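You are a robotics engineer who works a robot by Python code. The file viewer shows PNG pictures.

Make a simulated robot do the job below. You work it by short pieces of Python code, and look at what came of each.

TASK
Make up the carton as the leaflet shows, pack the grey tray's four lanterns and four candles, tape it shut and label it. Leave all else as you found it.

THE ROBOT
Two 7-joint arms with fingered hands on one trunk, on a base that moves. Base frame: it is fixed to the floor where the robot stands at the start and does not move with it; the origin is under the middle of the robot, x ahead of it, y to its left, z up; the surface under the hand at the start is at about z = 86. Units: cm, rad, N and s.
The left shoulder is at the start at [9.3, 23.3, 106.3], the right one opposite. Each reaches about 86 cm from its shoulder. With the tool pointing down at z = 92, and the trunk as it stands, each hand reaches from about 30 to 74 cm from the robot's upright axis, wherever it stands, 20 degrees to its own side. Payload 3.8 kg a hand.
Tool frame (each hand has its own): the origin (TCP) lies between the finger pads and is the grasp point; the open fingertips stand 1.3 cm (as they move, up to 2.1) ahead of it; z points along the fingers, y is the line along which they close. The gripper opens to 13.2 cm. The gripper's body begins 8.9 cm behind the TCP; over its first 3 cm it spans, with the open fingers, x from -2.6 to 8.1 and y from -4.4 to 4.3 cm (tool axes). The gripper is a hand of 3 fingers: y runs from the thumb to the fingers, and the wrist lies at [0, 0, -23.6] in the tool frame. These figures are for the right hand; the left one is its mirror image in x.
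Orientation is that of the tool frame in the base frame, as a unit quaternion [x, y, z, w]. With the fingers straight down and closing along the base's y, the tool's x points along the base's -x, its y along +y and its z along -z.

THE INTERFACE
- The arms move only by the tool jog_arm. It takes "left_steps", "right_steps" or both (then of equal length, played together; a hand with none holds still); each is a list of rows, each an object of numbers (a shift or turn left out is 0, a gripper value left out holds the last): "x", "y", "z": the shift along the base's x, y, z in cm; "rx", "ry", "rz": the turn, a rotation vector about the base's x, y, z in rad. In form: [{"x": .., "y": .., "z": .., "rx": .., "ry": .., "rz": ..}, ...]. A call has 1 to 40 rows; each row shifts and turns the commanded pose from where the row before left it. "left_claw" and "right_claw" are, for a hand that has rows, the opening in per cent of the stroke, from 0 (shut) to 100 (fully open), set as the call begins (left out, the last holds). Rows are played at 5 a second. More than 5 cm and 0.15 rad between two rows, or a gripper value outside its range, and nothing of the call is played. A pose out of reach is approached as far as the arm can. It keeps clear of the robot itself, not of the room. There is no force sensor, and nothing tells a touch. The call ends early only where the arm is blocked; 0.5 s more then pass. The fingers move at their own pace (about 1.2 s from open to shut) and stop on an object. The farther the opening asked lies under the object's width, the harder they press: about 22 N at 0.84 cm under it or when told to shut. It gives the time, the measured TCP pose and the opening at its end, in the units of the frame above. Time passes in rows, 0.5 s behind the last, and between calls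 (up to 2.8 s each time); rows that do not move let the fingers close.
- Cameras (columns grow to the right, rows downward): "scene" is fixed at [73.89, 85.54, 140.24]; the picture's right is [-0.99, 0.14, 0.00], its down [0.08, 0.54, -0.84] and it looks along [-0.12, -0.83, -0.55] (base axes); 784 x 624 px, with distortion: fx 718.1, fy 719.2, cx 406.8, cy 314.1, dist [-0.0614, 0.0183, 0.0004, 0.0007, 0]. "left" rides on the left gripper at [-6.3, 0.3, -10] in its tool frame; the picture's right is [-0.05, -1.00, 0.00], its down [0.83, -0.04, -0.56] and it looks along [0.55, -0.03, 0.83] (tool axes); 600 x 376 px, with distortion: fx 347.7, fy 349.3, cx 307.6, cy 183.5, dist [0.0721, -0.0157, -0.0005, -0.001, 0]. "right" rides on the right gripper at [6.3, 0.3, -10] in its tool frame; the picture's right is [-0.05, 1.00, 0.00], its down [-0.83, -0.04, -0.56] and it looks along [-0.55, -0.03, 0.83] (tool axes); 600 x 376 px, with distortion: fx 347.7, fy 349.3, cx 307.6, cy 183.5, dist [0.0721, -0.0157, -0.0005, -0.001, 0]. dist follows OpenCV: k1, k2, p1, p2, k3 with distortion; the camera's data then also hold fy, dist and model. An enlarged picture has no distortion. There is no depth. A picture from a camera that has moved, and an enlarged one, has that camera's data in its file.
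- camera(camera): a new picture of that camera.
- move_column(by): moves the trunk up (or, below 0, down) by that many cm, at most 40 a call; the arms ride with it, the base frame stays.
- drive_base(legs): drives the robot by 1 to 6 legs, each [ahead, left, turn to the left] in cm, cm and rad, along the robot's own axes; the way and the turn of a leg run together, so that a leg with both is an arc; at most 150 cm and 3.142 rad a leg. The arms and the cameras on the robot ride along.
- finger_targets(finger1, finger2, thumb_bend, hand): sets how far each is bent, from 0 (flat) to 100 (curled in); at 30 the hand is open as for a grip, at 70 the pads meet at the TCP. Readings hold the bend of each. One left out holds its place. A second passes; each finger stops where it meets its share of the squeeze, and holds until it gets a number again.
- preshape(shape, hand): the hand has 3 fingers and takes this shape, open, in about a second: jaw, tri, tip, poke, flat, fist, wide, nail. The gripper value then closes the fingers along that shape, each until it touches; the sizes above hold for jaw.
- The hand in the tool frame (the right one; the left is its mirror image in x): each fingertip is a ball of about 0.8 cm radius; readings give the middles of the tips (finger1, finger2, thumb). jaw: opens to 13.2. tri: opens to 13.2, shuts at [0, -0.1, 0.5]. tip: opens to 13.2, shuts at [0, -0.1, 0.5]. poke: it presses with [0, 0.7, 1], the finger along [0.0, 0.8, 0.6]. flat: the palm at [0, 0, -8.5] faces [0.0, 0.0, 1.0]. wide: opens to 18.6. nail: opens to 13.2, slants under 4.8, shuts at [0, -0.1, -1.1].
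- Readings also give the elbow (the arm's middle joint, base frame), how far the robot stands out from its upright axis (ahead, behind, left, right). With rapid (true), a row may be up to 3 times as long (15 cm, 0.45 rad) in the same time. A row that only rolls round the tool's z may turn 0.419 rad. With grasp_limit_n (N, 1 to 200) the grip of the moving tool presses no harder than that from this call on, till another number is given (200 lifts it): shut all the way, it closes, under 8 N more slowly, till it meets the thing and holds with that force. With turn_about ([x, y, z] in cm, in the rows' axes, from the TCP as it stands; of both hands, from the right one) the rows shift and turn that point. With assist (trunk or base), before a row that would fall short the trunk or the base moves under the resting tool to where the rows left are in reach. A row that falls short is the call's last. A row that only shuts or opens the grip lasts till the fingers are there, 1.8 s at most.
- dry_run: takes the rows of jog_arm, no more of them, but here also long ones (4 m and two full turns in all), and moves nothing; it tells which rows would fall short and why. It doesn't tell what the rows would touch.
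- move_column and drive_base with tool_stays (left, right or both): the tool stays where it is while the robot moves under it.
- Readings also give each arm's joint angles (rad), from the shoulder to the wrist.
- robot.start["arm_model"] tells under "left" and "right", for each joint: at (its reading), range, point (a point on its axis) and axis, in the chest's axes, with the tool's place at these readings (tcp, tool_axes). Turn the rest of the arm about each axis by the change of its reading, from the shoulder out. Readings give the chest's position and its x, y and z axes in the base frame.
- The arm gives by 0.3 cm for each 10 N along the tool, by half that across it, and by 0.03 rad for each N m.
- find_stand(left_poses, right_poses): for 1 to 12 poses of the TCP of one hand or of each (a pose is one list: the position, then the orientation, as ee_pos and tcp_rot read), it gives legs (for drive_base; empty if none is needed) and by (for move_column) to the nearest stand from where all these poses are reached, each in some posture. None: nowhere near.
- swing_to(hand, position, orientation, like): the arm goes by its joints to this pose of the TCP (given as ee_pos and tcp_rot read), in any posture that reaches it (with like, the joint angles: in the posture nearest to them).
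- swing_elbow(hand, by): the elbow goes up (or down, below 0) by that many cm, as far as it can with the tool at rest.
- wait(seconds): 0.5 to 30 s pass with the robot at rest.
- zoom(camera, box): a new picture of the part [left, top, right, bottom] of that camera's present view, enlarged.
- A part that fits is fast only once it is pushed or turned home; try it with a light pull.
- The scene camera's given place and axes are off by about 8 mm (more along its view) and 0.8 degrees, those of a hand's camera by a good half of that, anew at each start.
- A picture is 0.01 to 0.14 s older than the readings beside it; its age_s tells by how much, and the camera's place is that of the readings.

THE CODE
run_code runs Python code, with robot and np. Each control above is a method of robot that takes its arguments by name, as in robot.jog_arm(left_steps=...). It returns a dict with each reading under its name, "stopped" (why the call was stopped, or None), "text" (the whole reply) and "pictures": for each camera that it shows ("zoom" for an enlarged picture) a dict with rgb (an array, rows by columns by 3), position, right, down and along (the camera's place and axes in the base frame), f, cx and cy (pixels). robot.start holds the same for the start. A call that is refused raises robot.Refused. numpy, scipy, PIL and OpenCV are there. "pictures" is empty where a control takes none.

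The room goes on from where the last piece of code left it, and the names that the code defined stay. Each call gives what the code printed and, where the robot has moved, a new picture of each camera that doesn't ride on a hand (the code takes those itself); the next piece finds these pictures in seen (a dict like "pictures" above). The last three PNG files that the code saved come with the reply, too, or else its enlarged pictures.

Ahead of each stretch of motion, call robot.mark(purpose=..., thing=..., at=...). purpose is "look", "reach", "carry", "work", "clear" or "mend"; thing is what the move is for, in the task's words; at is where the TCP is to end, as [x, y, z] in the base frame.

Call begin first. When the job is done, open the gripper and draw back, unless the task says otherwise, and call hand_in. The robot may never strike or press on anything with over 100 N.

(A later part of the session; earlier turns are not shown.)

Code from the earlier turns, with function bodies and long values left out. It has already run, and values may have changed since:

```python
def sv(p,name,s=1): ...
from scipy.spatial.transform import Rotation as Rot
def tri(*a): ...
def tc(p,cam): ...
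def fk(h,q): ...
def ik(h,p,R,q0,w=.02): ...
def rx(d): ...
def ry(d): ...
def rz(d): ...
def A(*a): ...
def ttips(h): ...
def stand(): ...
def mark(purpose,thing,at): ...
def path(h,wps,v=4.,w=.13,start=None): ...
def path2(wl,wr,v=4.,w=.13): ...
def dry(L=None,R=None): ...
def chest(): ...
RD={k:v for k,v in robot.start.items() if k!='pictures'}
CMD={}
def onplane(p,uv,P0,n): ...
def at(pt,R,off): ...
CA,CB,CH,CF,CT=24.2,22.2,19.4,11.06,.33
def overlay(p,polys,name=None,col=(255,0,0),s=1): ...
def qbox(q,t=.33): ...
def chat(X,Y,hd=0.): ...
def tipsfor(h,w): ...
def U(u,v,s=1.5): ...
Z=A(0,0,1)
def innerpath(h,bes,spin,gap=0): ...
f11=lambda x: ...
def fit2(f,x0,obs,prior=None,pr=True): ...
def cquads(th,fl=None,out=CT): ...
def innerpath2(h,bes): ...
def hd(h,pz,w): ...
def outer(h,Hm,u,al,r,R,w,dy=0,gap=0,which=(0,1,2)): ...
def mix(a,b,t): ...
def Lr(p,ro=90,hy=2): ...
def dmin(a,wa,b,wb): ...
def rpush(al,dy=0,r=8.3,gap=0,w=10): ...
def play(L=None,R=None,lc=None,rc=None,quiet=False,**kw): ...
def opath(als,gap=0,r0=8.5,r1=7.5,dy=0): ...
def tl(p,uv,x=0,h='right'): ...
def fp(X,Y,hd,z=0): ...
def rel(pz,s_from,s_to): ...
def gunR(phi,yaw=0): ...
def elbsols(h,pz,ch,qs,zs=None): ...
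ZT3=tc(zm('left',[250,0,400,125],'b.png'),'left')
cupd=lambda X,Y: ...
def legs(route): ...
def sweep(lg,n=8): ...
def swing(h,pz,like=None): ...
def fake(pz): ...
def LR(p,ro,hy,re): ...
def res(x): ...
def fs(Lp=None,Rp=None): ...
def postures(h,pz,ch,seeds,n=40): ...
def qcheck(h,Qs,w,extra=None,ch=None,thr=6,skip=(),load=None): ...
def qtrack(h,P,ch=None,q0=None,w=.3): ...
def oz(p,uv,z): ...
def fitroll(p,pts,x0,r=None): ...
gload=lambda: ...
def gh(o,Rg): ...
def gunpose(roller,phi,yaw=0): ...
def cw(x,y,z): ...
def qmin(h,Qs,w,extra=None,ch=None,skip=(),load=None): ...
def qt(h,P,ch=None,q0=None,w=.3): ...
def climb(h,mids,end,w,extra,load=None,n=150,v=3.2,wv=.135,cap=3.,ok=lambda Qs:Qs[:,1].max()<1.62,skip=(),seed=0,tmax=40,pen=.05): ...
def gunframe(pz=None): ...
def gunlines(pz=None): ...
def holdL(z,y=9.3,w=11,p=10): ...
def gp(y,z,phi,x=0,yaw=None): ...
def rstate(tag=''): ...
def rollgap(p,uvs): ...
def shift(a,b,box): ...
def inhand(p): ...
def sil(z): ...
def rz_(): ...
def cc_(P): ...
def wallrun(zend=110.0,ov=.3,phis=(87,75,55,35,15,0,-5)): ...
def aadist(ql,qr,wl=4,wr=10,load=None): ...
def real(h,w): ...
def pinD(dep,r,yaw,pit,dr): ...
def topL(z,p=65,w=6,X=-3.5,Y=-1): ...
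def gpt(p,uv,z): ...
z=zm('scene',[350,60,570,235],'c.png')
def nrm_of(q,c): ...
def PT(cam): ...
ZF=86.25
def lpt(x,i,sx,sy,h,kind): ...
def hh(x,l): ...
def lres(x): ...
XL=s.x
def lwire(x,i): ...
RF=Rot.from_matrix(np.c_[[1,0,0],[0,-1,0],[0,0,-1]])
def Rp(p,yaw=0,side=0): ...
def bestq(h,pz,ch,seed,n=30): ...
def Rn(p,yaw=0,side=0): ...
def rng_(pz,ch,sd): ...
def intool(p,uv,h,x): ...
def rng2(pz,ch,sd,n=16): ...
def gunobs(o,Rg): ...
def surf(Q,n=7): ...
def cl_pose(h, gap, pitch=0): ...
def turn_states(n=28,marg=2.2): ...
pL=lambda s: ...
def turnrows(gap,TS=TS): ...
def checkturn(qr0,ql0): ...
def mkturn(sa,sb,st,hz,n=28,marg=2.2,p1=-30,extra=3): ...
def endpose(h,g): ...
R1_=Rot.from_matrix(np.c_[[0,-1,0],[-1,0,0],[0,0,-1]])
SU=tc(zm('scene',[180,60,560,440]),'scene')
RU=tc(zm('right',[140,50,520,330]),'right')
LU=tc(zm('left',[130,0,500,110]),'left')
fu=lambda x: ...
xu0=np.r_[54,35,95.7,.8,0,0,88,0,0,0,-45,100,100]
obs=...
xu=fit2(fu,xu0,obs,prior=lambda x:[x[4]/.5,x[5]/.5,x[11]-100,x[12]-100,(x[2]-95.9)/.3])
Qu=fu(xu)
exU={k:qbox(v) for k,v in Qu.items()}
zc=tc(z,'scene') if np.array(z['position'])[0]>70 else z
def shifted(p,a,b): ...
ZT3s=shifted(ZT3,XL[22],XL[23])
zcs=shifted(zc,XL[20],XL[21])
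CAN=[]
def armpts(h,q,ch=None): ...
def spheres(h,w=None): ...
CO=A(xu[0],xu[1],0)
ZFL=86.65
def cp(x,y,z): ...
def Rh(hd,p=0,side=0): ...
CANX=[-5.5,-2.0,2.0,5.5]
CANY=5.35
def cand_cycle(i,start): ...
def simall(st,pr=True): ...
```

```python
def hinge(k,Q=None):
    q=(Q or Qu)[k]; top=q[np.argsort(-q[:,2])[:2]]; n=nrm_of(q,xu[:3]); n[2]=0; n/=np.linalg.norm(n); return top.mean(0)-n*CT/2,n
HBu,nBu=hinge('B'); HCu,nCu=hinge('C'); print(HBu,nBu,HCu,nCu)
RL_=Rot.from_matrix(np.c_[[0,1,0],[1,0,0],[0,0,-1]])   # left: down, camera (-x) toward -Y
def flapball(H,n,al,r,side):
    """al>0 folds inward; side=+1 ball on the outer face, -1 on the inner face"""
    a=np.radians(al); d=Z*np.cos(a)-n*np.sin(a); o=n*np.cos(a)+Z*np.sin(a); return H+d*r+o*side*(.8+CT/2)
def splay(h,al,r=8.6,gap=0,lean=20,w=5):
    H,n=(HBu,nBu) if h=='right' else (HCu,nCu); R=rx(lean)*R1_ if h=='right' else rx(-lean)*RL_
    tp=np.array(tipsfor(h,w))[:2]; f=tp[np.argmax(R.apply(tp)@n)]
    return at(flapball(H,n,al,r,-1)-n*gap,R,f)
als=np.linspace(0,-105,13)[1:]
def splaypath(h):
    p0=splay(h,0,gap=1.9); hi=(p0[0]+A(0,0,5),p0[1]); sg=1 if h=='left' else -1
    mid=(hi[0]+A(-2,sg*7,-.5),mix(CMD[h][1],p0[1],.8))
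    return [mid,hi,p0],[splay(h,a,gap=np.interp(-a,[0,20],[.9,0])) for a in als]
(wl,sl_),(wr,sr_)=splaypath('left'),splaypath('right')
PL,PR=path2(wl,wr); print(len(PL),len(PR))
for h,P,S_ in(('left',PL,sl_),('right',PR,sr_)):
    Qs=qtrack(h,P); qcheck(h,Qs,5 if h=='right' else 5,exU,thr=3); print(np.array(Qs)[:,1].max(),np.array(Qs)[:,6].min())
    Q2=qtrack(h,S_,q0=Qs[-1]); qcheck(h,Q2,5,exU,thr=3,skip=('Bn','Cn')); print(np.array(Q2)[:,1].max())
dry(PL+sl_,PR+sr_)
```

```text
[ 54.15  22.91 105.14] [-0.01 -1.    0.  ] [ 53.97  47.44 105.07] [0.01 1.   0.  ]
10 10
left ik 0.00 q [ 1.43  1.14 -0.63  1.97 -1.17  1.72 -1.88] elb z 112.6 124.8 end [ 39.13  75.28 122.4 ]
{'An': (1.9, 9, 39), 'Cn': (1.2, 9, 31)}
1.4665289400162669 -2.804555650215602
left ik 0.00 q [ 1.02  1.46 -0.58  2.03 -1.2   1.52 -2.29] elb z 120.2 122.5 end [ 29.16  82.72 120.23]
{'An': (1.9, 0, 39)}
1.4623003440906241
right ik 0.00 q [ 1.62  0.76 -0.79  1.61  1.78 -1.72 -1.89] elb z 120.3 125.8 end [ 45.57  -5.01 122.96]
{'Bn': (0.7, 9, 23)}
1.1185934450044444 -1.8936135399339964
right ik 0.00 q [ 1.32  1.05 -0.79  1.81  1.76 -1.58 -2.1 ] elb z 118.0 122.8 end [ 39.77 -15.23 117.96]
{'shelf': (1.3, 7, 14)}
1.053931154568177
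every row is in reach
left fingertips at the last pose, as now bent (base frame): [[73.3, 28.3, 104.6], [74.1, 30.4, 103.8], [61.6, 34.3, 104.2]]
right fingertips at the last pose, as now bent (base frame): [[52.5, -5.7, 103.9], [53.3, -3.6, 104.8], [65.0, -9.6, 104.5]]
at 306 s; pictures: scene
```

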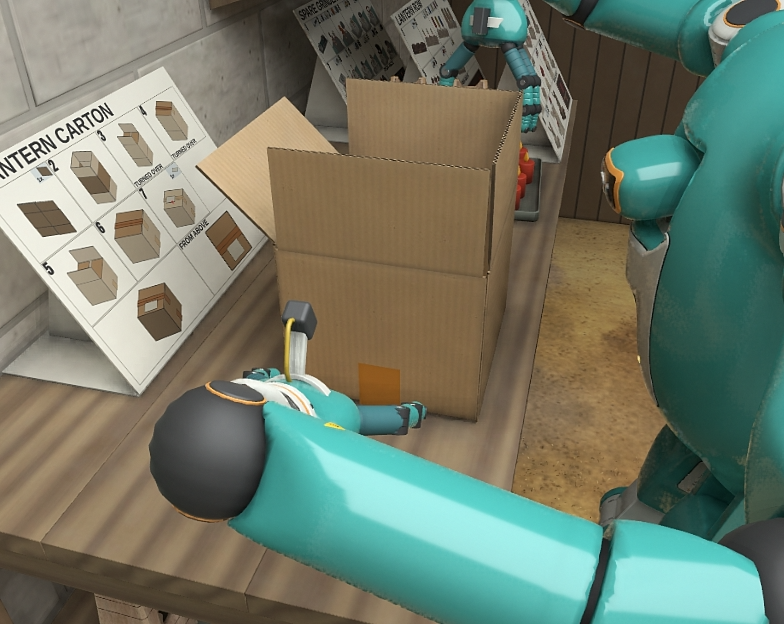

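```python
_sp=splay
def splay(h,al,r=8.6,gap=0,lean=11,w=2):
    H,n=(HBu,nBu) if h=='right' else (HCu,nCu); R=ry(-6)*(rx(lean)*R1_ if h=='right' else rx(-lean)*RL_)
    tp=np.array(tipsfor(h,w))[:2]; f=tp[np.argmax(R.apply(tp)@n)]
    return at(flapball(H,n,al,r,-1)-n*gap-A(.6,0,0),R,f)
als=np.linspace(0,-104,13)[1:]
(wl,sl_),(wr,sr_)=splaypath('left'),splaypath('right')
sl_=[splay('left',a,gap=np.interp(-a,[0,14],[.5,0])) for a in als]; sr_=[splay('right',a,gap=np.interp(-a,[0,14],[.5,0])) for a in als]
PL,PR=path2(wl,wr); print(len(PL),len(PR))
for h,P,S_ in(('left',PL,sl_),('right',PR,sr_)):
    Qs=qtrack(h,P); qcheck(h,Qs,2,exU,thr=4); qcheck(h,Qs[:5],11,exU,thr=4);print(np.array(Qs)[:,1].max(),np.array(Qs)[:,5].round(1))
    Q2=qtrack(h,S_,q0=Qs[-1]); qcheck(h,Q2,2,exU,thr=4,skip=('Bn','Cn')); print(np.array(Q2)[:,1].max())
dry(PL+sl_,PR+sr_)
```

```text
10 10
left ik 0.00 q [ 1.53  1.09 -0.71  2.01 -1.3   1.79 -1.82] elb z 112.9 126.3 end [ 40.53  73.4  123.97]
{'An': (2.2, 9, 40), 'Cn': (1.4, 6, 28)}
{'Cn': (2.6, 4, 20)}
1.4776213348586629 [1.5 1.4 1.5 1.6 1.7 1.8 1.8 1.9 1.8 1.8]
left ik 0.00 q [ 1.15  1.45 -0.69  2.12 -1.36  1.54 -2.17] elb z 121.5 124.0 end [ 30.45  81.99 121.55]
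{'An': (2.3, 0, 40)}
1.4515587047457865
right ik 0.00 q [ 1.71  0.75 -0.86  1.73  1.72 -1.77 -1.77] elb z 120.6 128.0 end [ 45.62  -3.91 125.39]
{'Bn': (1.1, 9, 23)}
{'An': (3.6, 4, 28), 'Bn': (1.7, 4, 28)}
1.116612522579752 [-1.8 -1.8 -1.8 -1.9 -1.9 -1.9 -1.9 -1.9 -1.8 -1.8]
right ik 0.00 q [ 1.42  1.08 -0.89  1.99  1.67 -1.59 -1.94] elb z 120.6 125.2 end [ 39.91 -15.08 120.63]
{}
1.0856234928658548
every row is in reach
left fingertips at the last pose, as now bent (base frame): [[74.0, 28.0, 104.9], [75.0, 30.1, 104.4], [62.4, 34.0, 103.3]]
right fingertips at the last pose, as now bent (base frame): [[50.5, -5.0, 103.6], [51.4, -2.8, 104.1], [63.0, -8.8, 105.3]]
at 306 s; pictures: scene
```

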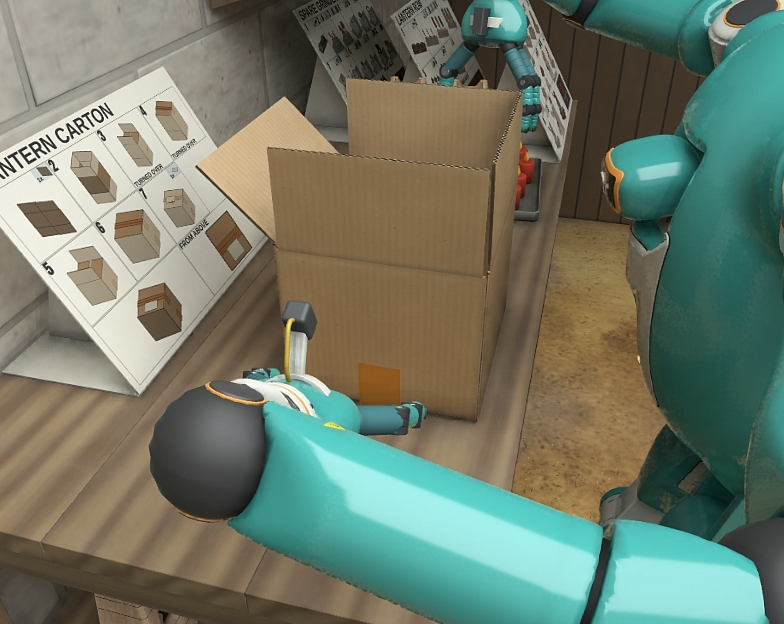

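```python
for w_ in(wl,wr):
    w_[0]=(w_[0][0]+A(0,0,1),w_[0][1]); w_[1]=(w_[1][0]+A(0,0,1),w_[1][1])
PL,PR=path2(wl,wr); dry(PL,PR)
mark('reach','carton top flaps',PR[-1][0])
ok=play(PL,PR,lc=2/18.6*100,rc=2/13.2*100)
pr_=PT('right'); RI=pr_; overlay(pr_,[Qu[k] for k in('Bf','Cf','C','A','D')],'r.png',s=1.5)
ps=PT('scene'); sv(ps,'s.png',1.3)
print(ttips('left').round(1),ttips('right').round(1))
```

```text
every row is in reach
left fingertips at the last pose, as now bent (base frame): [[69.6, 17.4, 114.6], [70.5, 19.6, 114.1], [58.0, 23.4, 113.0]]
right fingertips at the last pose, as now bent (base frame): [[55.0, 5.6, 113.3], [55.8, 7.8, 113.9], [67.4, 1.7, 115.1]]
t 308.9 stopped None stand [12.68 29.85 -0.01]
left [ 51.26  43.65 114.25] err [-0.21  0.16  0.05] rerr [ 0.28 -0.11 -0.25] w 1.88 q [ 1.62  1.17 -0.85  2.02 -1.25  1.68 -1.85] elb [ 39.16  74.27 126.96]
right [ 55.36  26.99 114.82] err [0.07 0.13 0.17] rerr [ 0.13 -0.11 -0.03] w 1.96 q [ 1.78  0.8  -0.98  1.73  1.78 -1.67 -1.78] elb [ 44.9   -4.64 128.09]
[[ 53.1  42.3 114.1]
 [ 53.2  44.7 113.7]
 [ 49.4  43.6 113.6]] [[ 53.6  26.  113.9]
 [ 53.6  28.3 114.3]
 [ 57.3  27.1 114.6]]
at 309 s; pictures: scene, r.png, s.png
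```

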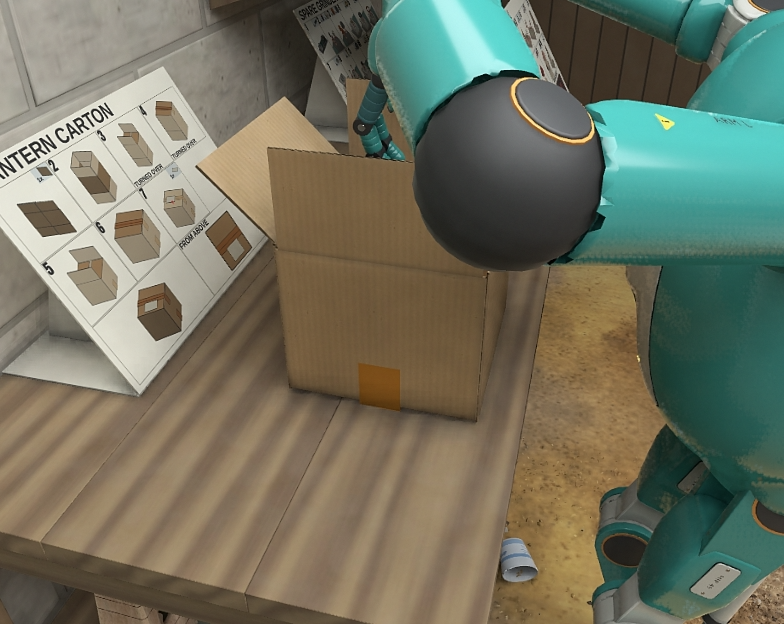

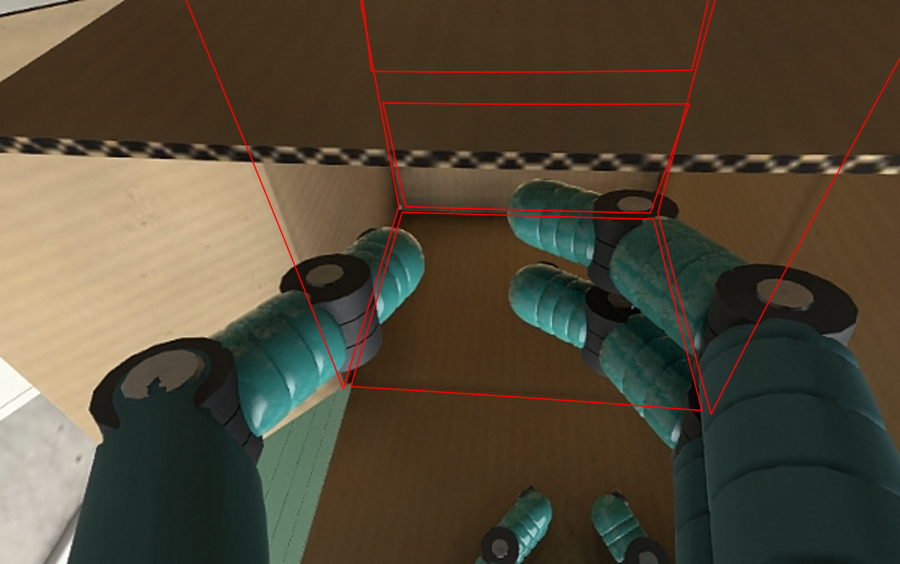

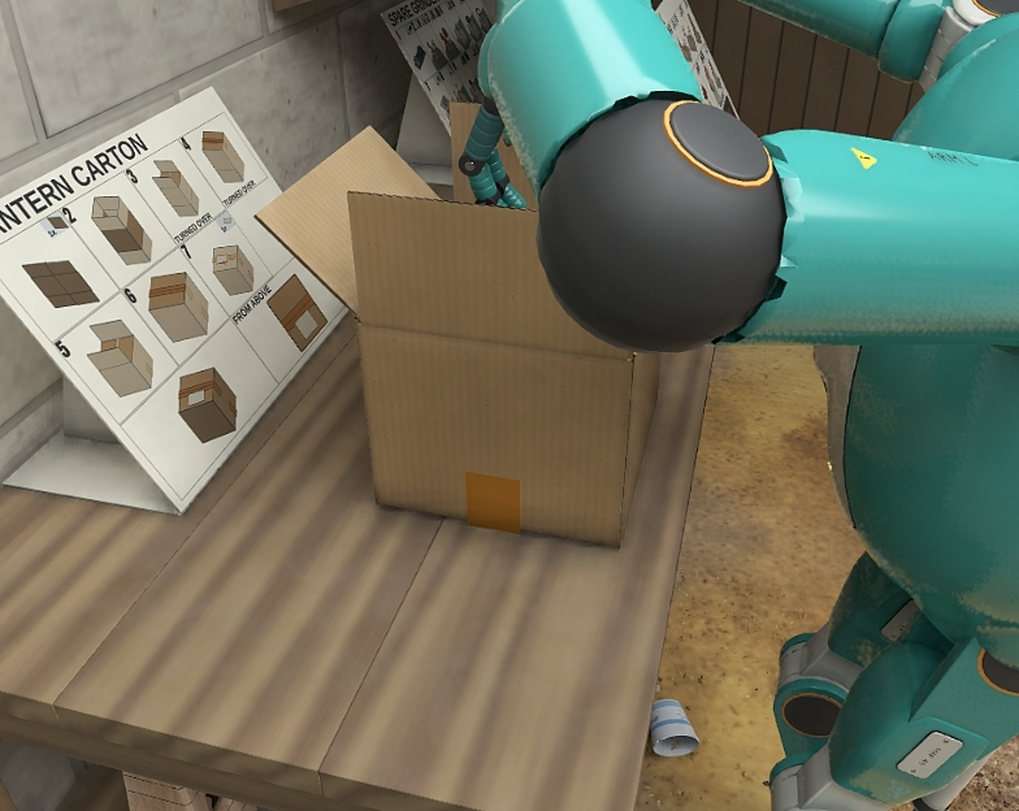

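```python
pl=PT('left'); LI=pl; overlay(pl,[Qu[k] for k in('Bf','Cf','C','A','D')],'l.png',s=1.5)
mark('work','carton top flaps',sr_[-1][0])
ok=play(sl_[:6],sr_[:6])
xs=xu.copy(); xs[8]=xs[9]=als[5]
ps=PT('scene'); overlay(ps,[fu(xs)[k] for k in('C','Cn','Dn','Bn')],'s.png',s=1.3)
```

```text
t 310.6 stopped None stand [12.66 29.85 -0.01]
left [ 51.61  52.57 111.85] err [0.04 0.03 0.19] rerr [-0.09 -0.29 -0.51] w 1.92 q [ 1.42  1.41 -0.78  2.05 -1.23  1.64 -2.11] elb [ 32.64  80.05 125.53]
right [ 55.15  18.06 112.38] err [-0.05  0.25  0.28] rerr [ 0.29 -0.08 -0.02] w 2.02 q [ 1.63  1.04 -0.93  1.89  1.8  -1.65 -1.91] elb [ 41.26 -12.52 125.59]
at 311 s; pictures: scene, l.png, s.png
```

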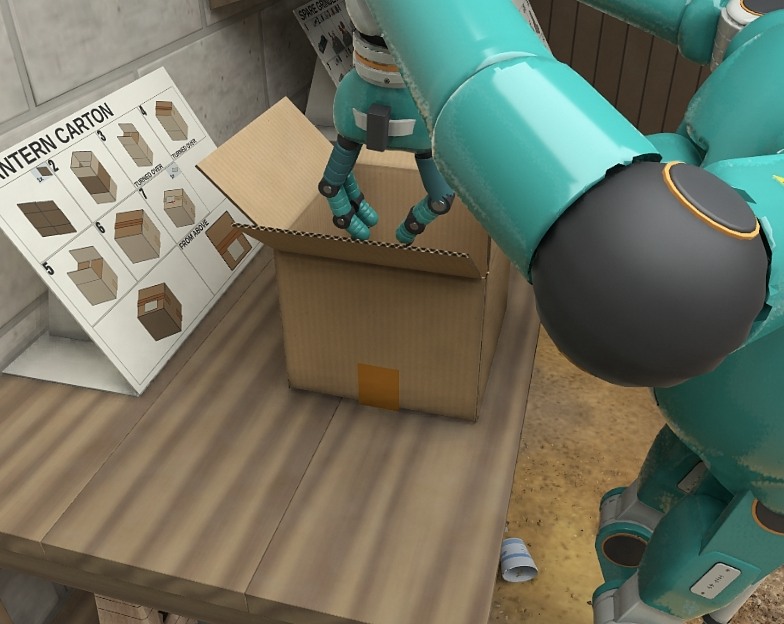

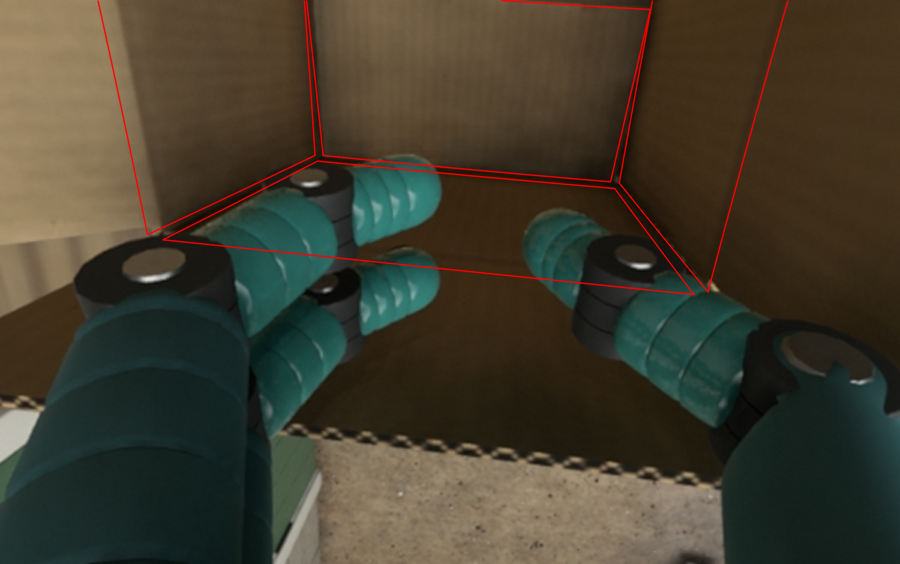

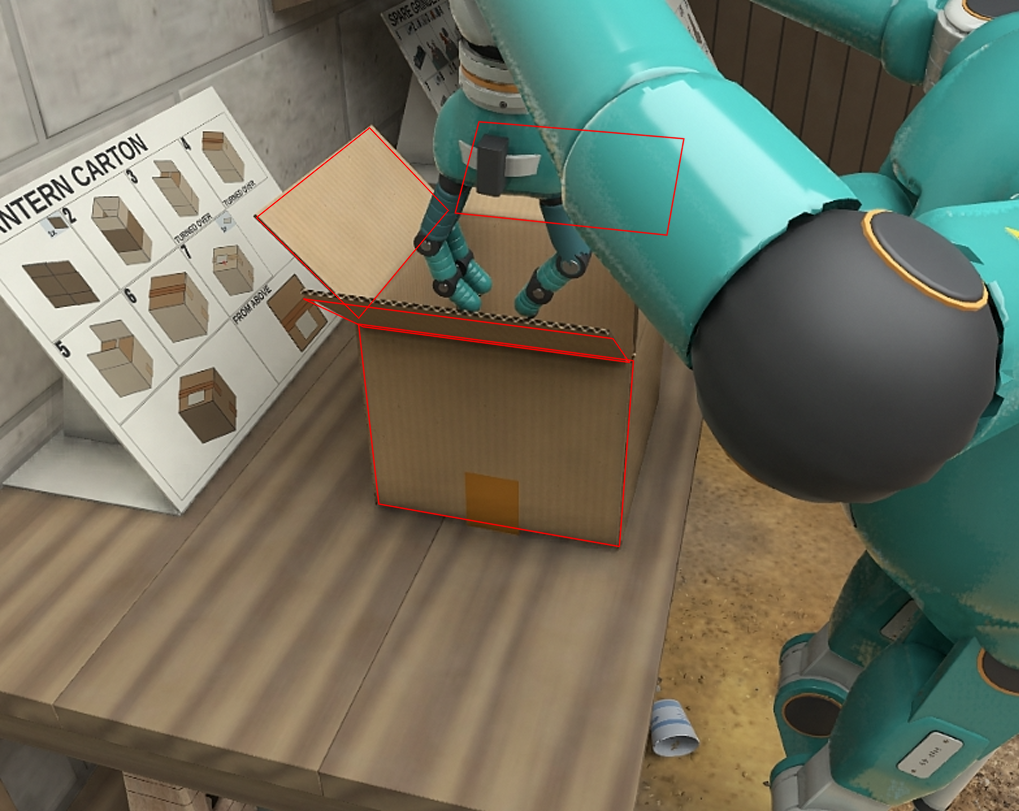

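```python
ok=play(sl_[6:]+[sl_[-1]]*9,sr_[6:]+[sr_[-1]]*9)
xs[8]=xs[9]=als[-1]
ps=PT('scene'); overlay(ps,[fu(xs)[k] for k in('C','Cn','Dn','Bn')],'a.png',s=1.)
if ok:
    bk=[-90,-74,-58,-42]
    mark('clear','carton top flaps',splay('right',-42)[0])
    ok=play([splay('left',a) for a in bk],[splay('right',a) for a in bk])
    ps=PT('scene'); sv(ps,'s.png',1.3)
```

```text
t 313.9 stopped None stand [12.66 29.85 -0.01]
left [ 51.63  55.12 104.62] err [0.03 0.19 0.16] rerr [ 0.03 -0.08 -0.27] w 1.92 q [ 1.25  1.5  -0.83  2.12 -1.33  1.47 -2.2 ] elb [ 29.72  82.35 123.52]
right [ 55.03  15.46 105.18] err [-0.14  0.04  0.28] rerr [-0.    0.09  0.14] w 2.0 q [ 1.47  1.11 -0.96  1.99  1.7  -1.55 -1.94] elb [ 39.52 -15.05 122.01]
t 315.2 stopped None stand [12.66 29.85 -0.01]
left [ 51.52  51.75 112.88] err [-0.04  0.36  0.24] rerr [ 0.18 -0.05 -0.26] w 2.07 q [ 1.46  1.39 -0.78  2.04 -1.22  1.67 -2.08] elb [ 33.34  79.61 125.83]
right [ 55.11  19.07 113.06] err [-0.09  0.12 -0.02] rerr [-0.    0.09  0.14] w 2.0 q [ 1.66  1.01 -0.93  1.86  1.81 -1.67 -1.89] elb [ 41.65 -11.38 126.16]
at 315 s; pictures: scene, a.png, s.png
```

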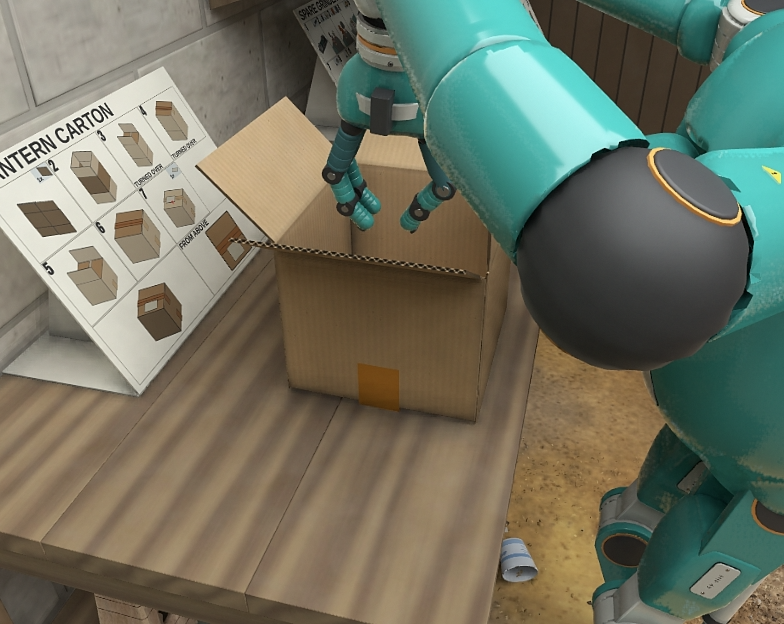

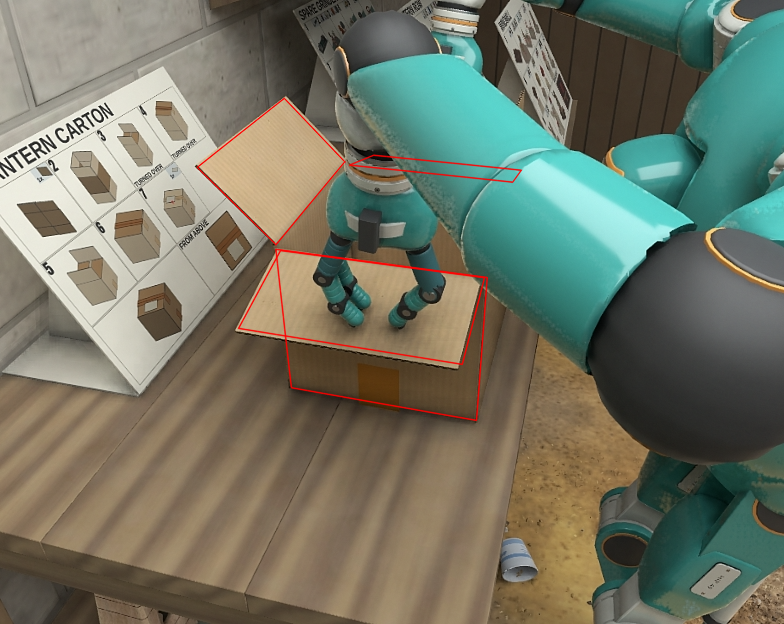

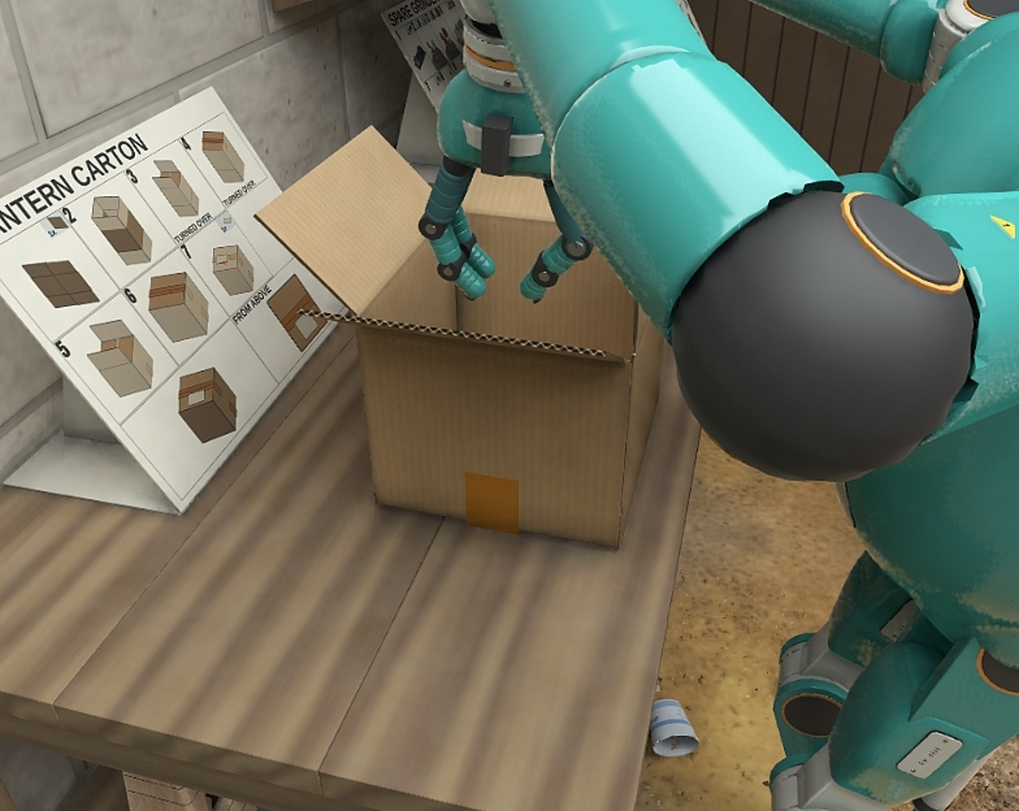

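```python
o2=[(ps,'Cn',2,U(300,313,1.3)),(ps,'Cn',3,U(607,356,1.3)),(ps,'Dn',2,U(254,217,1.3)),(ps,'Dn',3,U(373,126,1.3)),(ps,'C',3,U(619,546,1.3)),(ps,'C',2,U(376,504,1.3))]
xs=xu.copy(); xs[8]=xs[9]=-55
xs=fit2(fu,xs,o2,prior=lambda x:list((x[:8]-xu[:8])/A(.3,.3,.05,.5,.1,.1,.1,.1))+[x[8]-x[9],x[11]-100,x[12]-100])
xu=xs; Qu=fu(xu); exU={k:qbox(v) for k,v in Qu.items()}; CO=A(xu[0],xu[1],0)
def cand_cycle(i):
    c=CAN[i]; Rg=Rh(150 if i<2 else 165); hp=45 if i==0 else 178; x=CANX[i]
    g=(A(c[0],c[1],89.9),Rg); pl=(cp(x,CANY,91.4),Rh(hp))
    pre=[(A(c[0]-.5,c[1]+1,99),Rg),g]
    go=[(A(c[0]-.5,c[1]+.5,98),Rg),(A(47,2,112),rx(6)*Rh(160 if i else 130)),(A(50,13,118),rx(14)*Rh(170 if i else 95)),(cp(max(x,-3.5),-8,116),rx(12)*Rh(hp if i else 65)),(cp(x+(.8 if x<0 else 0),CANY-2.5,109),Rh(hp)),(cp(x,CANY,98),Rh(hp)),pl]
    return pre,go
LPOS=[A(XL[8+3*i],XL[9+3*i],ZF) for i in range(4)]; LYAW=[XL[10+3*i] for i in range(4)]
LP=[14,16,25,25]; LS=[9,-9,9,-9]; LHG=[14.7,14.3,14.7,14.3]
def lgrip(i,base,Rl): return (base+Rl.apply([0,0,LHG[i]]),Rl*Rh(0,LP[i],LS[i]))
def lan_cycle(i):
    b=LPOS[i]; R0=rz(LYAW[i]); G=lambda d,R:lgrip(i,d,R); x=-5.05 if i%2==0 else 5.05; y=4.0 if i<2 else -6.2
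    g=G(b,R0); zt=g[1].apply([0,0,1])
    pre=[(g[0]-R0.apply([7.5,0,0])+A(0,0,3),g[1]),g]
    tilt=lambda t,yw:rz(yw)*ry(-t)
    go=[G(b+A(-.5,0,.8),R0),G(A(49.5 if i>1 else b[0]-6.5,b[1],ZF+(1 if i>1 else 3)),R0),G(A(47.5,b[1]/2-2,96),rz(15)),G(A(48.5,2,107),rz(45)),G(A(51,13,114),tilt(8,75)),G(cp(x*.7,-7,112),tilt(5,90)),G(cp(x*.9,min(y,-1.8),106),rz(90)),G(cp(x,min(y,-1.8),ZFL+.3),rz(90)),G(cp(x,y,ZFL),rz(90))]
    return pre,go
def simall(st,cands=range(4),lans=range(4)):
    ch=chat(*st); cur=rel(CMD['right'],np.array(stand()),A(*st)); q=np.array(RD['right_joint angles']); c,Rc=ch; first=True
    jobs=[('c',i) for i in cands]+[('l',i) for i in lans]; back=[(A(48,3,114),rx(8)*Rh(215))]
    for kind,i in jobs:
        pre,go=(cand_cycle if kind=='c' else lan_cycle)(i)
        for nm,w in(('pre',back+pre),('go',go)):
            P=path('right',w,start=cur,v=4.5,w=.14); Qs,e=qt('right',P,ch=ch,q0=q); el=c+Rc@fk('right',Qs[-1])[2][3]
            print(kind,i,nm,len(P),'e%.2f'%e,'q2 %.2f'%Qs[:,1].max(),'dq %.2f'%np.abs(np.diff(np.r_[[q],Qs],axis=0)).max(),'q6 %.2f q7 %.1f'%(Qs[:,5].min(),Qs[:,6].max()),'elb',el.round(0),end=' '); qcheck('right',Qs,3.6 if kind=='c' else 7,exU,ch=ch,thr=1.2,skip=('candles','tray','table','C','Cn','A','D')+(('NL','NR','FL','FR') if kind=='l' else ()))
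            q=Qs[-1]; cur=P[-1]
        back=go[-3:1:-1] if kind=='c' else [(cur[0]+A(0,-1,8),cur[1]),(A(52,22,116),cur[1]),(A(49,8,115),Rh(50,18))]
        if kind=='c' and i==3: back=back[:-1]+[(A(47,4,112),Rh(60,10))]
for st in((12.67,29.84,-.01),(13.5,24,0),(15,25,-.12)):
    print(st,cupd(*st[:2])); simall(st)
```

```text
fit [ 54.04  35.22  95.82   0.08  -0.17   0.15  88.93   1.77 -57.46 -57.46 -43.95 100.   100.  ] res [-0.3  0.3  0.3 -0.3  1.1 -0.6 -1.4  0.3 -0.7  0.5  1.  -0.3  0.   0.2  0.  -0.7 -0.1  0.   0.1  0.   0.   0.   0. ]
(12.67, 29.84, -0.01) 32.7
c 0 pre 20 e0.00 q2 1.77 dq 0.11 q6 -1.71 q7 -0.3 elb [ 24. -25. 124.] {'Bn': (0.8, 1, 20)}
c 0 go 23 e0.00 q2 1.77 dq 0.21 q6 -1.66 q7 2.4 elb [ 46.  13. 126.] {}
c 1 pre 22 e0.00 q2 1.88 dq 0.21 q6 -1.61 q7 2.4 elb [ 21. -25. 126.] {}
c 1 go 22 e0.00 q2 1.88 dq 0.16 q6 -1.64 q7 -0.0 elb [ 47.  12. 122.] {'An': (1.0, 19, 55)}
c 2 pre 23 e0.00 q2 1.97 dq 0.16 q6 -1.61 q7 -0.1 elb [ 19. -25. 127.] {}
c 2 go 23 e0.00 q2 1.97 dq 0.16 q6 -1.62 q7 -0.2 elb [ 47.  13. 122.] {}
c 3 pre 24 e0.00 q2 1.93 dq 0.16 q6 -1.59 q7 -0.2 elb [ 20. -25. 127.] {}
c 3 go 24 e0.00 q2 1.93 dq 0.16 q6 -1.61 q7 -0.3 elb [ 46.  14. 121.] {}
l 0 pre 32 e0.00 q2 1.88 dq 0.16 q6 -1.60 q7 2.4 elb [ 26. -23. 130.] {'Bn': (1.1, 14, 36)}
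l 0 go 26 e0.00 q2 1.87 dq 0.12 q6 -1.63 q7 2.4 elb [ 45.   5. 132.] {'An': (-1.2, 22, 40)}
l 1 pre 21 e0.00 q2 2.04 dq 0.13 q6 -1.35 q7 1.7 elb [ 21. -25. 129.] {'An': (-1.1, 0, 40)}
l 1 go 28 e0.00 q2 2.05 dq 0.17 q6 -1.72 q7 1.6 elb [ 47.   7. 125.] {'shelf': (0.7, 8, 55), 'Dn': (-1.0, 25, 24)}
l 2 pre 22 e0.00 q2 1.69 dq 0.15 q6 -1.52 q7 2.3 elb [ 32. -20. 128.] {'shelf': (0.7, 20, 19), 'Dn': (0.1, 0, 30)}
l 2 go 28 e0.00 q2 2.00 dq 0.18 q6 -1.45 q7 2.5 elb [ 42. -10. 129.] {'shelf': (1.1, 0, 17), 'An': (-1.2, 25, 40)}
l 3 pre 20 e0.00 q2 1.84 dq 0.15 q6 -1.36 q7 1.7 elb [ 29. -22. 126.] {'shelf': (0.2, 16, 19), 'An': (-1.1, 0, 40)}
l 3 go 29 e0.00 q2 2.16 dq 0.20 q6 -1.62 q7 1.5 elb [ 45.  -5. 124.] {'Dn': (-0.9, 27, 24)}
(13.5, 24, 0) 27.5
c 0 pre 20 e0.00 q2 1.66 dq 0.12 q6 -1.68 q7 -0.1 elb [ 28. -30. 123.] {'Bn': (1.0, 0, 28)}
c 0 go 23 e0.00 q2 1.67 dq 0.19 q6 -1.62 q7 2.3 elb [ 46.  13. 126.] {}
c 1 pre 22 e0.00 q2 1.81 dq 0.19 q6 -1.56 q7 2.3 elb [ 24. -31. 125.] {}
c 1 go 22 e0.00 q2 1.82 dq 0.19 q6 -1.60 q7 -0.1 elb [ 46.  12. 122.] {'An': (1.0, 19, 55)}
c 2 pre 23 e0.00 q2 1.96 dq 0.19 q6 -1.59 q7 -0.1 elb [ 21. -31. 127.] {}
c 2 go 23 e0.00 q2 1.95 dq 0.19 q6 -1.60 q7 -0.1 elb [ 46.  13. 121.] {}
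c 3 pre 24 e0.00 q2 1.95 dq 0.19 q6 -1.60 q7 -0.1 elb [ 21. -31. 127.] {}
c 3 go 24 e0.00 q2 1.95 dq 0.23 q6 -1.63 q7 -0.1 elb [ 45.  15. 120.] {}
l 0 pre 32 e0.00 q2 1.76 dq 0.23 q6 -1.63 q7 2.6 elb [ 30. -27. 131.] {'Bn': (1.1, 14, 36)}
l 0 go 26 e0.00 q2 1.75 dq 0.12 q6 -1.59 q7 2.6 elb [ 46.   5. 132.] {'An': (-1.2, 22, 40)}
l 1 pre 21 e0.00 q2 2.08 dq 0.13 q6 -1.32 q7 1.9 elb [ 22. -30. 129.] {'An': (-1.1, 0, 40)}
l 1 go 28 e0.00 q2 2.05 dq 0.20 q6 -1.68 q7 1.8 elb [ 47.   7. 125.] {'shelf': (0.7, 8, 55), 'Dn': (-1.0, 25, 24)}
l 2 pre 22 e0.00 q2 1.58 dq 0.19 q6 -1.47 q7 2.6 elb [ 35. -24. 129.] {'shelf': (0.7, 20, 19), 'Dn': (0.1, 0, 30)}
l 2 go 28 e0.48 q2 1.80 dq 0.92 q6 -1.27 q7 2.8 elb [ 39.  -1. 144.] {'shelf': (0.8, 0, 17), 'An': (-1.2, 25, 40)}
l 3 pre 20 e0.00 q2 1.81 dq 0.16 q6 -1.08 q7 1.8 elb [ 30. -27. 131.] {'shelf': (0.2, 16, 19), 'An': (-1.1, 0, 40)}
l 3 go 29 e0.00 q2 2.19 dq 0.19 q6 -1.45 q7 1.8 elb [ 47.  -5. 128.] {'shelf': (0.8, 0, 17), 'Dn': (-0.9, 27, 24)}
(15, 25, -0.12) 27.4
c 0 pre 19 e0.00 q2 1.53 dq 0.12 q6 -1.69 q7 -0.1 elb [ 27. -29. 122.] {}
c 0 go 23 e0.00 q2 1.54 dq 0.19 q6 -1.61 q7 2.3 elb [ 44.  13. 127.] {'An': (0.9, 22, 15)}
c 1 pre 22 e0.00 q2 1.67 dq 0.19 q6 -1.55 q7 2.3 elb [ 23. -30. 124.] {}
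c 1 go 22 e0.00 q2 1.68 dq 0.18 q6 -1.61 q7 -0.1 elb [ 45.  12. 122.] {'An': (1.0, 19, 55)}
c 2 pre 23 e0.00 q2 1.81 dq 0.18 q6 -1.57 q7 -0.1 elb [ 19. -31. 125.] {}
c 2 go 23 e0.00 q2 1.81 dq 0.19 q6 -1.59 q7 -0.1 elb [ 45.  14. 121.] {}
c 3 pre 24 e0.00 q2 1.80 dq 0.19 q6 -1.59 q7 -0.2 elb [ 20. -31. 125.] {}
c 3 go 24 e0.01 q2 1.80 dq 0.23 q6 -1.62 q7 -0.2 elb [ 44.  16. 120.] {}
l 0 pre 32 e0.00 q2 1.64 dq 0.23 q6 -1.62 q7 2.6 elb [ 29. -26. 131.] {'Bn': (1.1, 14, 36)}
l 0 go 26 e0.00 q2 1.64 dq 0.13 q6 -1.53 q7 2.6 elb [ 44.   5. 133.] {'An': (-1.2, 22, 40)}
l 1 pre 21 e0.00 q2 1.92 dq 0.13 q6 -1.29 q7 1.8 elb [ 21. -29. 129.] {'An': (-1.1, 0, 40)}
l 1 go 28 e0.00 q2 1.90 dq 0.21 q6 -1.69 q7 1.8 elb [ 46.   8. 125.] {'shelf': (0.7, 8, 55), 'Dn': (-1.0, 25, 24)}
l 2 pre 22 e0.00 q2 1.46 dq 0.20 q6 -1.47 q7 2.5 elb [ 35. -23. 129.] {'shelf': (0.7, 20, 19), 'Dn': (0.1, 0, 30)}
l 2 go 28 e0.00 q2 1.74 dq 0.18 q6 -1.37 q7 2.7 elb [ 43.  -9. 131.] {'shelf': (0.8, 0, 17), 'An': (-1.2, 25, 40)}
l 3 pre 20 e0.00 q2 1.69 dq 0.15 q6 -1.27 q7 1.8 elb [ 29. -27. 127.] {'shelf': (0.2, 16, 19), 'An': (-1.1, 0, 40)}
l 3 go 29 e0.00 q2 2.01 dq 0.20 q6 -1.56 q7 1.7 elb [ 46.  -6. 125.] {'Dn': (-0.9, 27, 24)}
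at 315 s; pictures: none, as the robot has not moved
```

```python
LS=[-9,9,-9,9]
def elbq(h,pz,ch,q,z):
    c,Rc=ch; q=np.array(q,float)
    for it in range(60):
        e=(c+Rc@fk(h,q)[2][3])[2]-z
        if abs(e)<.2: break
        p0,R0_,_,_=fk(h,q); J=np.zeros((7,7))
        for j in range(7):
            d=np.zeros(7); d[j]=1e-4; p1,R1,pts,_=fk(h,q+d)
            J[:3,j]=(p1-p0)/1e-4; J[3:6,j]=Rot.from_matrix(R1@R0_.T).as_rotvec()/1e-4*30; J[6,j]=((c+Rc@pts[3])[2]-e-z)/1e-4
        n=np.linalg.svd(J[:6])[2][-1]; g=J[6]@n; q=q-n*np.clip(e/g,-.08,.08)
        q,_=ik(h,Rc.T@(pz[0]-c),Rc.T@pz[1].as_matrix(),q,w=.3)
    return q
def simall(st,ez,cands=range(4),lans=range(4)):
    ch=chat(*st); cur=rel(CMD['right'],np.array(stand()),A(*st)); q=np.array(RD['right_joint angles']); c,Rc=ch
    q=elbq('right',cur,ch,q,ez)
    jobs=[('c',i) for i in cands]+[('l',i) for i in lans]; back=[(A(50,10,116),rx(14)*Rh(240)),(A(47,0,108),rx(8)*Rh(190))]
    for kind,i in jobs:
        pre,go=(cand_cycle if kind=='c' else lan_cycle)(i)
        for nm,w in(('pre',back+pre),('go',go)):
            P=path('right',w,start=cur,v=4.5,w=.14); Qs,e=qt('right',P,ch=ch,q0=q); el=c+Rc@fk('right',Qs[-1])[2][3]
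            print(kind,i,nm,len(P),'e%.2f'%e,'q2 %.2f'%Qs[:,1].max(),'dq %.2f'%np.abs(np.diff(np.r_[[q],Qs],axis=0)).max(),'q6 %.2f q7 %.1f'%(Qs[:,5].min(),Qs[:,6].max()),'elb',el.round(0),end=' '); qcheck('right',Qs,3.6 if kind=='c' else 7,exU,ch=ch,thr=1.5,skip=('candles','tray','table','C','Cn','A','D')+(('NL','NR','FL','FR') if kind=='l' else ()))
            q=Qs[-1]; cur=P[-1]
        back=go[-3:1:-1] if kind=='c' else [(cur[0]+A(0,-1,8),cur[1]),(A(52,22,116),cur[1]),(A(49,8,115),Rh(50,18))]
        if kind=='c' and i==3: back=back[:-1]+[(A(47,4,112),Rh(60,10))]
for st,ez in(((12.67,29.84,-.01),121),((16,29,-.18),121)):
    print(st,cupd(*st[:2])); simall(st,ez)
```

```text
(12.67, 29.84, -0.01) 32.7
c 0 pre 20 e0.00 q2 1.73 dq 0.12 q6 -1.87 q7 -0.3 elb [ 23. -26. 122.] {}
c 0 go 23 e0.00 q2 1.73 dq 0.21 q6 -1.77 q7 2.4 elb [ 47.  12. 122.] {'An': (1.2, 19, 40)}
c 1 pre 22 e0.00 q2 1.87 dq 0.21 q6 -1.69 q7 2.4 elb [ 21. -26. 125.] {'NL': (1.2, 21, 32), 'An': (1.3, 4, 40)}
c 1 go 22 e0.00 q2 1.87 dq 0.15 q6 -1.72 q7 -0.0 elb [ 47.  11. 120.] {'NL': (1.4, 0, 32), 'An': (1.0, 19, 55)}
c 2 pre 23 e0.00 q2 1.97 dq 0.15 q6 -1.67 q7 -0.0 elb [ 19. -25. 127.] {'An': (1.2, 0, 55)}
c 2 go 23 e0.00 q2 1.97 dq 0.15 q6 -1.66 q7 -0.2 elb [ 47.  13. 120.] {}
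c 3 pre 24 e0.00 q2 1.93 dq 0.16 q6 -1.63 q7 -0.2 elb [ 20. -25. 127.] {}
c 3 go 24 e0.00 q2 1.93 dq 0.16 q6 -1.63 q7 -0.3 elb [ 46.  14. 120.] {}
l 0 pre 32 e0.00 q2 2.01 dq 0.16 q6 -1.63 q7 2.0 elb [ 22. -24. 129.] {'Bn': (1.1, 14, 36)}
l 0 go 26 e0.00 q2 1.97 dq 0.12 q6 -1.73 q7 2.0 elb [ 46.   5. 128.] {'shelf': (1.3, 6, 55), 'An': (0.1, 21, 40)}
l 1 pre 22 e0.00 q2 2.07 dq 0.12 q6 -1.55 q7 1.7 elb [ 20. -25. 129.] {'An': (-0.1, 1, 40)}
l 1 go 28 e0.00 q2 2.05 dq 0.14 q6 -1.61 q7 1.9 elb [ 47.   4. 127.] {'Dn': (0.5, 26, 23)}
l 2 pre 20 e0.00 q2 1.75 dq 0.15 q6 -1.37 q7 1.9 elb [ 30. -22. 127.] {'shelf': (0.6, 17, 19), 'Dn': (0.9, 0, 29)}
l 2 go 28 e0.00 q2 2.09 dq 0.18 q6 -1.58 q7 2.0 elb [ 43.  -9. 126.] {'shelf': (1.2, 0, 17), 'An': (0.1, 24, 40)}
l 3 pre 21 e0.00 q2 1.84 dq 0.14 q6 -1.42 q7 1.8 elb [ 28. -23. 127.] {'shelf': (1.1, 19, 19), 'An': (-0.1, 1, 40)}
l 3 go 29 e0.00 q2 2.15 dq 0.18 q6 -1.45 q7 1.9 elb [ 44.  -8. 125.] {'Dn': (0.4, 28, 32)}
(16, 29, -0.18) 30.2
c 0 pre 19 e0.00 q2 1.50 dq 0.15 q6 -1.88 q7 -0.2 elb [ 23. -26. 119.] {}
c 0 go 23 e0.00 q2 1.51 dq 0.20 q6 -1.75 q7 2.4 elb [ 46.  12. 125.] {'An': (1.1, 22, 15)}
c 1 pre 22 e0.00 q2 1.65 dq 0.20 q6 -1.67 q7 2.3 elb [ 20. -27. 122.] {'NL': (1.2, 21, 32), 'An': (1.3, 4, 40)}
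c 1 go 22 e0.00 q2 1.66 dq 0.16 q6 -1.70 q7 -0.1 elb [ 46.  12. 121.] {'NL': (1.4, 0, 32), 'An': (1.0, 19, 55)}
c 2 pre 23 e0.00 q2 1.77 dq 0.16 q6 -1.65 q7 -0.1 elb [ 18. -27. 124.] {'An': (1.2, 0, 55)}
c 2 go 23 e0.00 q2 1.77 dq 0.16 q6 -1.65 q7 -0.2 elb [ 46.  13. 121.] {}
c 3 pre 24 e0.00 q2 1.74 dq 0.16 q6 -1.61 q7 -0.2 elb [ 19. -27. 124.] {}
c 3 go 24 e0.00 q2 1.74 dq 0.17 q6 -1.62 q7 -0.3 elb [ 45.  15. 121.] {}
l 0 pre 32 e0.00 q2 1.81 dq 0.17 q6 -1.61 q7 2.0 elb [ 23. -25. 130.] {'Bn': (1.1, 14, 36)}
l 0 go 26 e0.00 q2 1.78 dq 0.12 q6 -1.68 q7 2.0 elb [ 45.   5. 130.] {'shelf': (1.3, 6, 55), 'An': (0.1, 21, 40)}
l 1 pre 22 e0.00 q2 1.88 dq 0.12 q6 -1.52 q7 1.8 elb [ 20. -25. 129.] {'An': (-0.1, 1, 40)}
l 1 go 28 e0.00 q2 1.86 dq 0.14 q6 -1.52 q7 1.9 elb [ 46.   5. 129.] {'Dn': (0.5, 26, 23)}
l 2 pre 20 e0.00 q2 1.55 dq 0.15 q6 -1.31 q7 1.9 elb [ 30. -22. 127.] {'shelf': (0.6, 17, 19), 'Dn': (0.9, 0, 29)}
l 2 go 28 e0.00 q2 1.89 dq 0.19 q6 -1.54 q7 2.0 elb [ 43.  -9. 127.] {'shelf': (1.1, 0, 17), 'An': (0.1, 24, 40)}
l 3 pre 21 e0.00 q2 1.65 dq 0.14 q6 -1.39 q7 1.8 elb [ 28. -23. 127.] {'shelf': (1.1, 19, 19), 'An': (-0.1, 1, 40)}
l 3 go 29 e0.00 q2 1.95 dq 0.19 q6 -1.38 q7 2.0 elb [ 43.  -8. 127.] {'Dn': (0.4, 28, 32)}
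at 315 s; pictures: none, as the robot has not moved
```

```python
s0=np.array(stand()); s1=A(16,29,-.18)
def RLn(p,yaw=0):  # left hand pointing to -Y, pitched p down, camera on the near side
    return rz(yaw)*rx(-(90-p))*Rot.from_matrix(np.c_[[1,0,0],[0,-1,0],[0,0,-1]])
print(RLn(25).apply([0,0,1]),RLn(25).apply([-1,0,0]))
wL=(A(52,66,103),RLn(30,8)); wR=(A(46.5,2,113),rx(6)*Rh(195,-6))
wL0,wR0=rel(wL,s1,s0),rel(wR,s1,s0); print(wL0[0],wR0[0])
PL,PR=path2([(A(49,60,115.5),mix(CMD['left'][1],wL0[1],.3)),(A(45,69,110),mix(CMD['left'][1],wL0[1],.7)),wL0],[(A(53,15,116),mix(CMD['right'][1],wR0[1],.3)),(A(50,11,115.5),mix(CMD['right'][1],wR0[1],.65)),wR0])
Ql=qtrack('left',PL); qcheck('left',Ql,2,exU,thr=4); Qr=qtrack('right',PR); qcheck('right',Qr,5,exU,thr=4); print(len(PL),np.array(Ql)[:,1].max(),np.array(Qr)[:,1].max(),np.array(Qr)[:,5].min())
lg=legs([(16,29,np.degrees(-.18))]); print(lg)
for s in sweep(lg,4):
    ch=chat(*s); print(s.round(2),round(qmin('right',[Qr[-1]],5,exU,ch=ch),1),round(qmin('left',[Ql[-1]],2,exU,ch=ch),1),cupd(s[0],s[1]))
dry(PL,PR)
```

```text
[ 0.   -0.91 -0.42] [-1.  0.  0.]
[ 41.8   72.47 103.  ] [ 47.33   8.47 113.  ]
left ik 20.32 q [ 2.77  2.56 -2.34  2.5  -1.56  1.37 -2.99] elb z 111.9 130.6 end [  8.43  83.31 112.82]
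{'Cn': (1.7, 1, 36)}
right ik 0.00 q [ 1.66  1.45 -0.99  2.16  2.02 -1.6  -0.85] elb z 126.8 129.4 end [ 31.36 -20.4  129.38]
{'Bn': (1.9, 12, 28)}
13 2.5556299999970236 1.4524721189543164 -1.701681558211195
[[3.407427371783693, -0.5372850927735672, -0.172]]
[13.51 29.69 -0.05] 3.2 1.9 32.1
[14.35 29.5  -0.09] 4.6 0.4 31.5
[15.18 29.27 -0.14] 6.1 -0.4 30.9
[16.   29.   -0.18] 6.5 -0.8 30.2
left hand would fall short: row 7, 8, 9, 10, 11, 12, 13 (row 7: joint 6, 7 at its end (1 is at the shoulder); short by 0.8 cm and 0.035 rad; another posture of the arm reaches the last pose; with assist the robot looks for a place from which the rows are in reach)
left fingertips at the last pose, as now bent (base frame): [[64.8, 50.2, 104.3], [67.2, 50.1, 104.3], [66.1, 52.2, 101.1]]
right fingertips at the last pose, as now bent (base frame): [[45.7, -8.0, 112.7], [48.1, -8.0, 113.0], [47.1, -11.7, 112.6]]
at 315 s; pictures: scene
```

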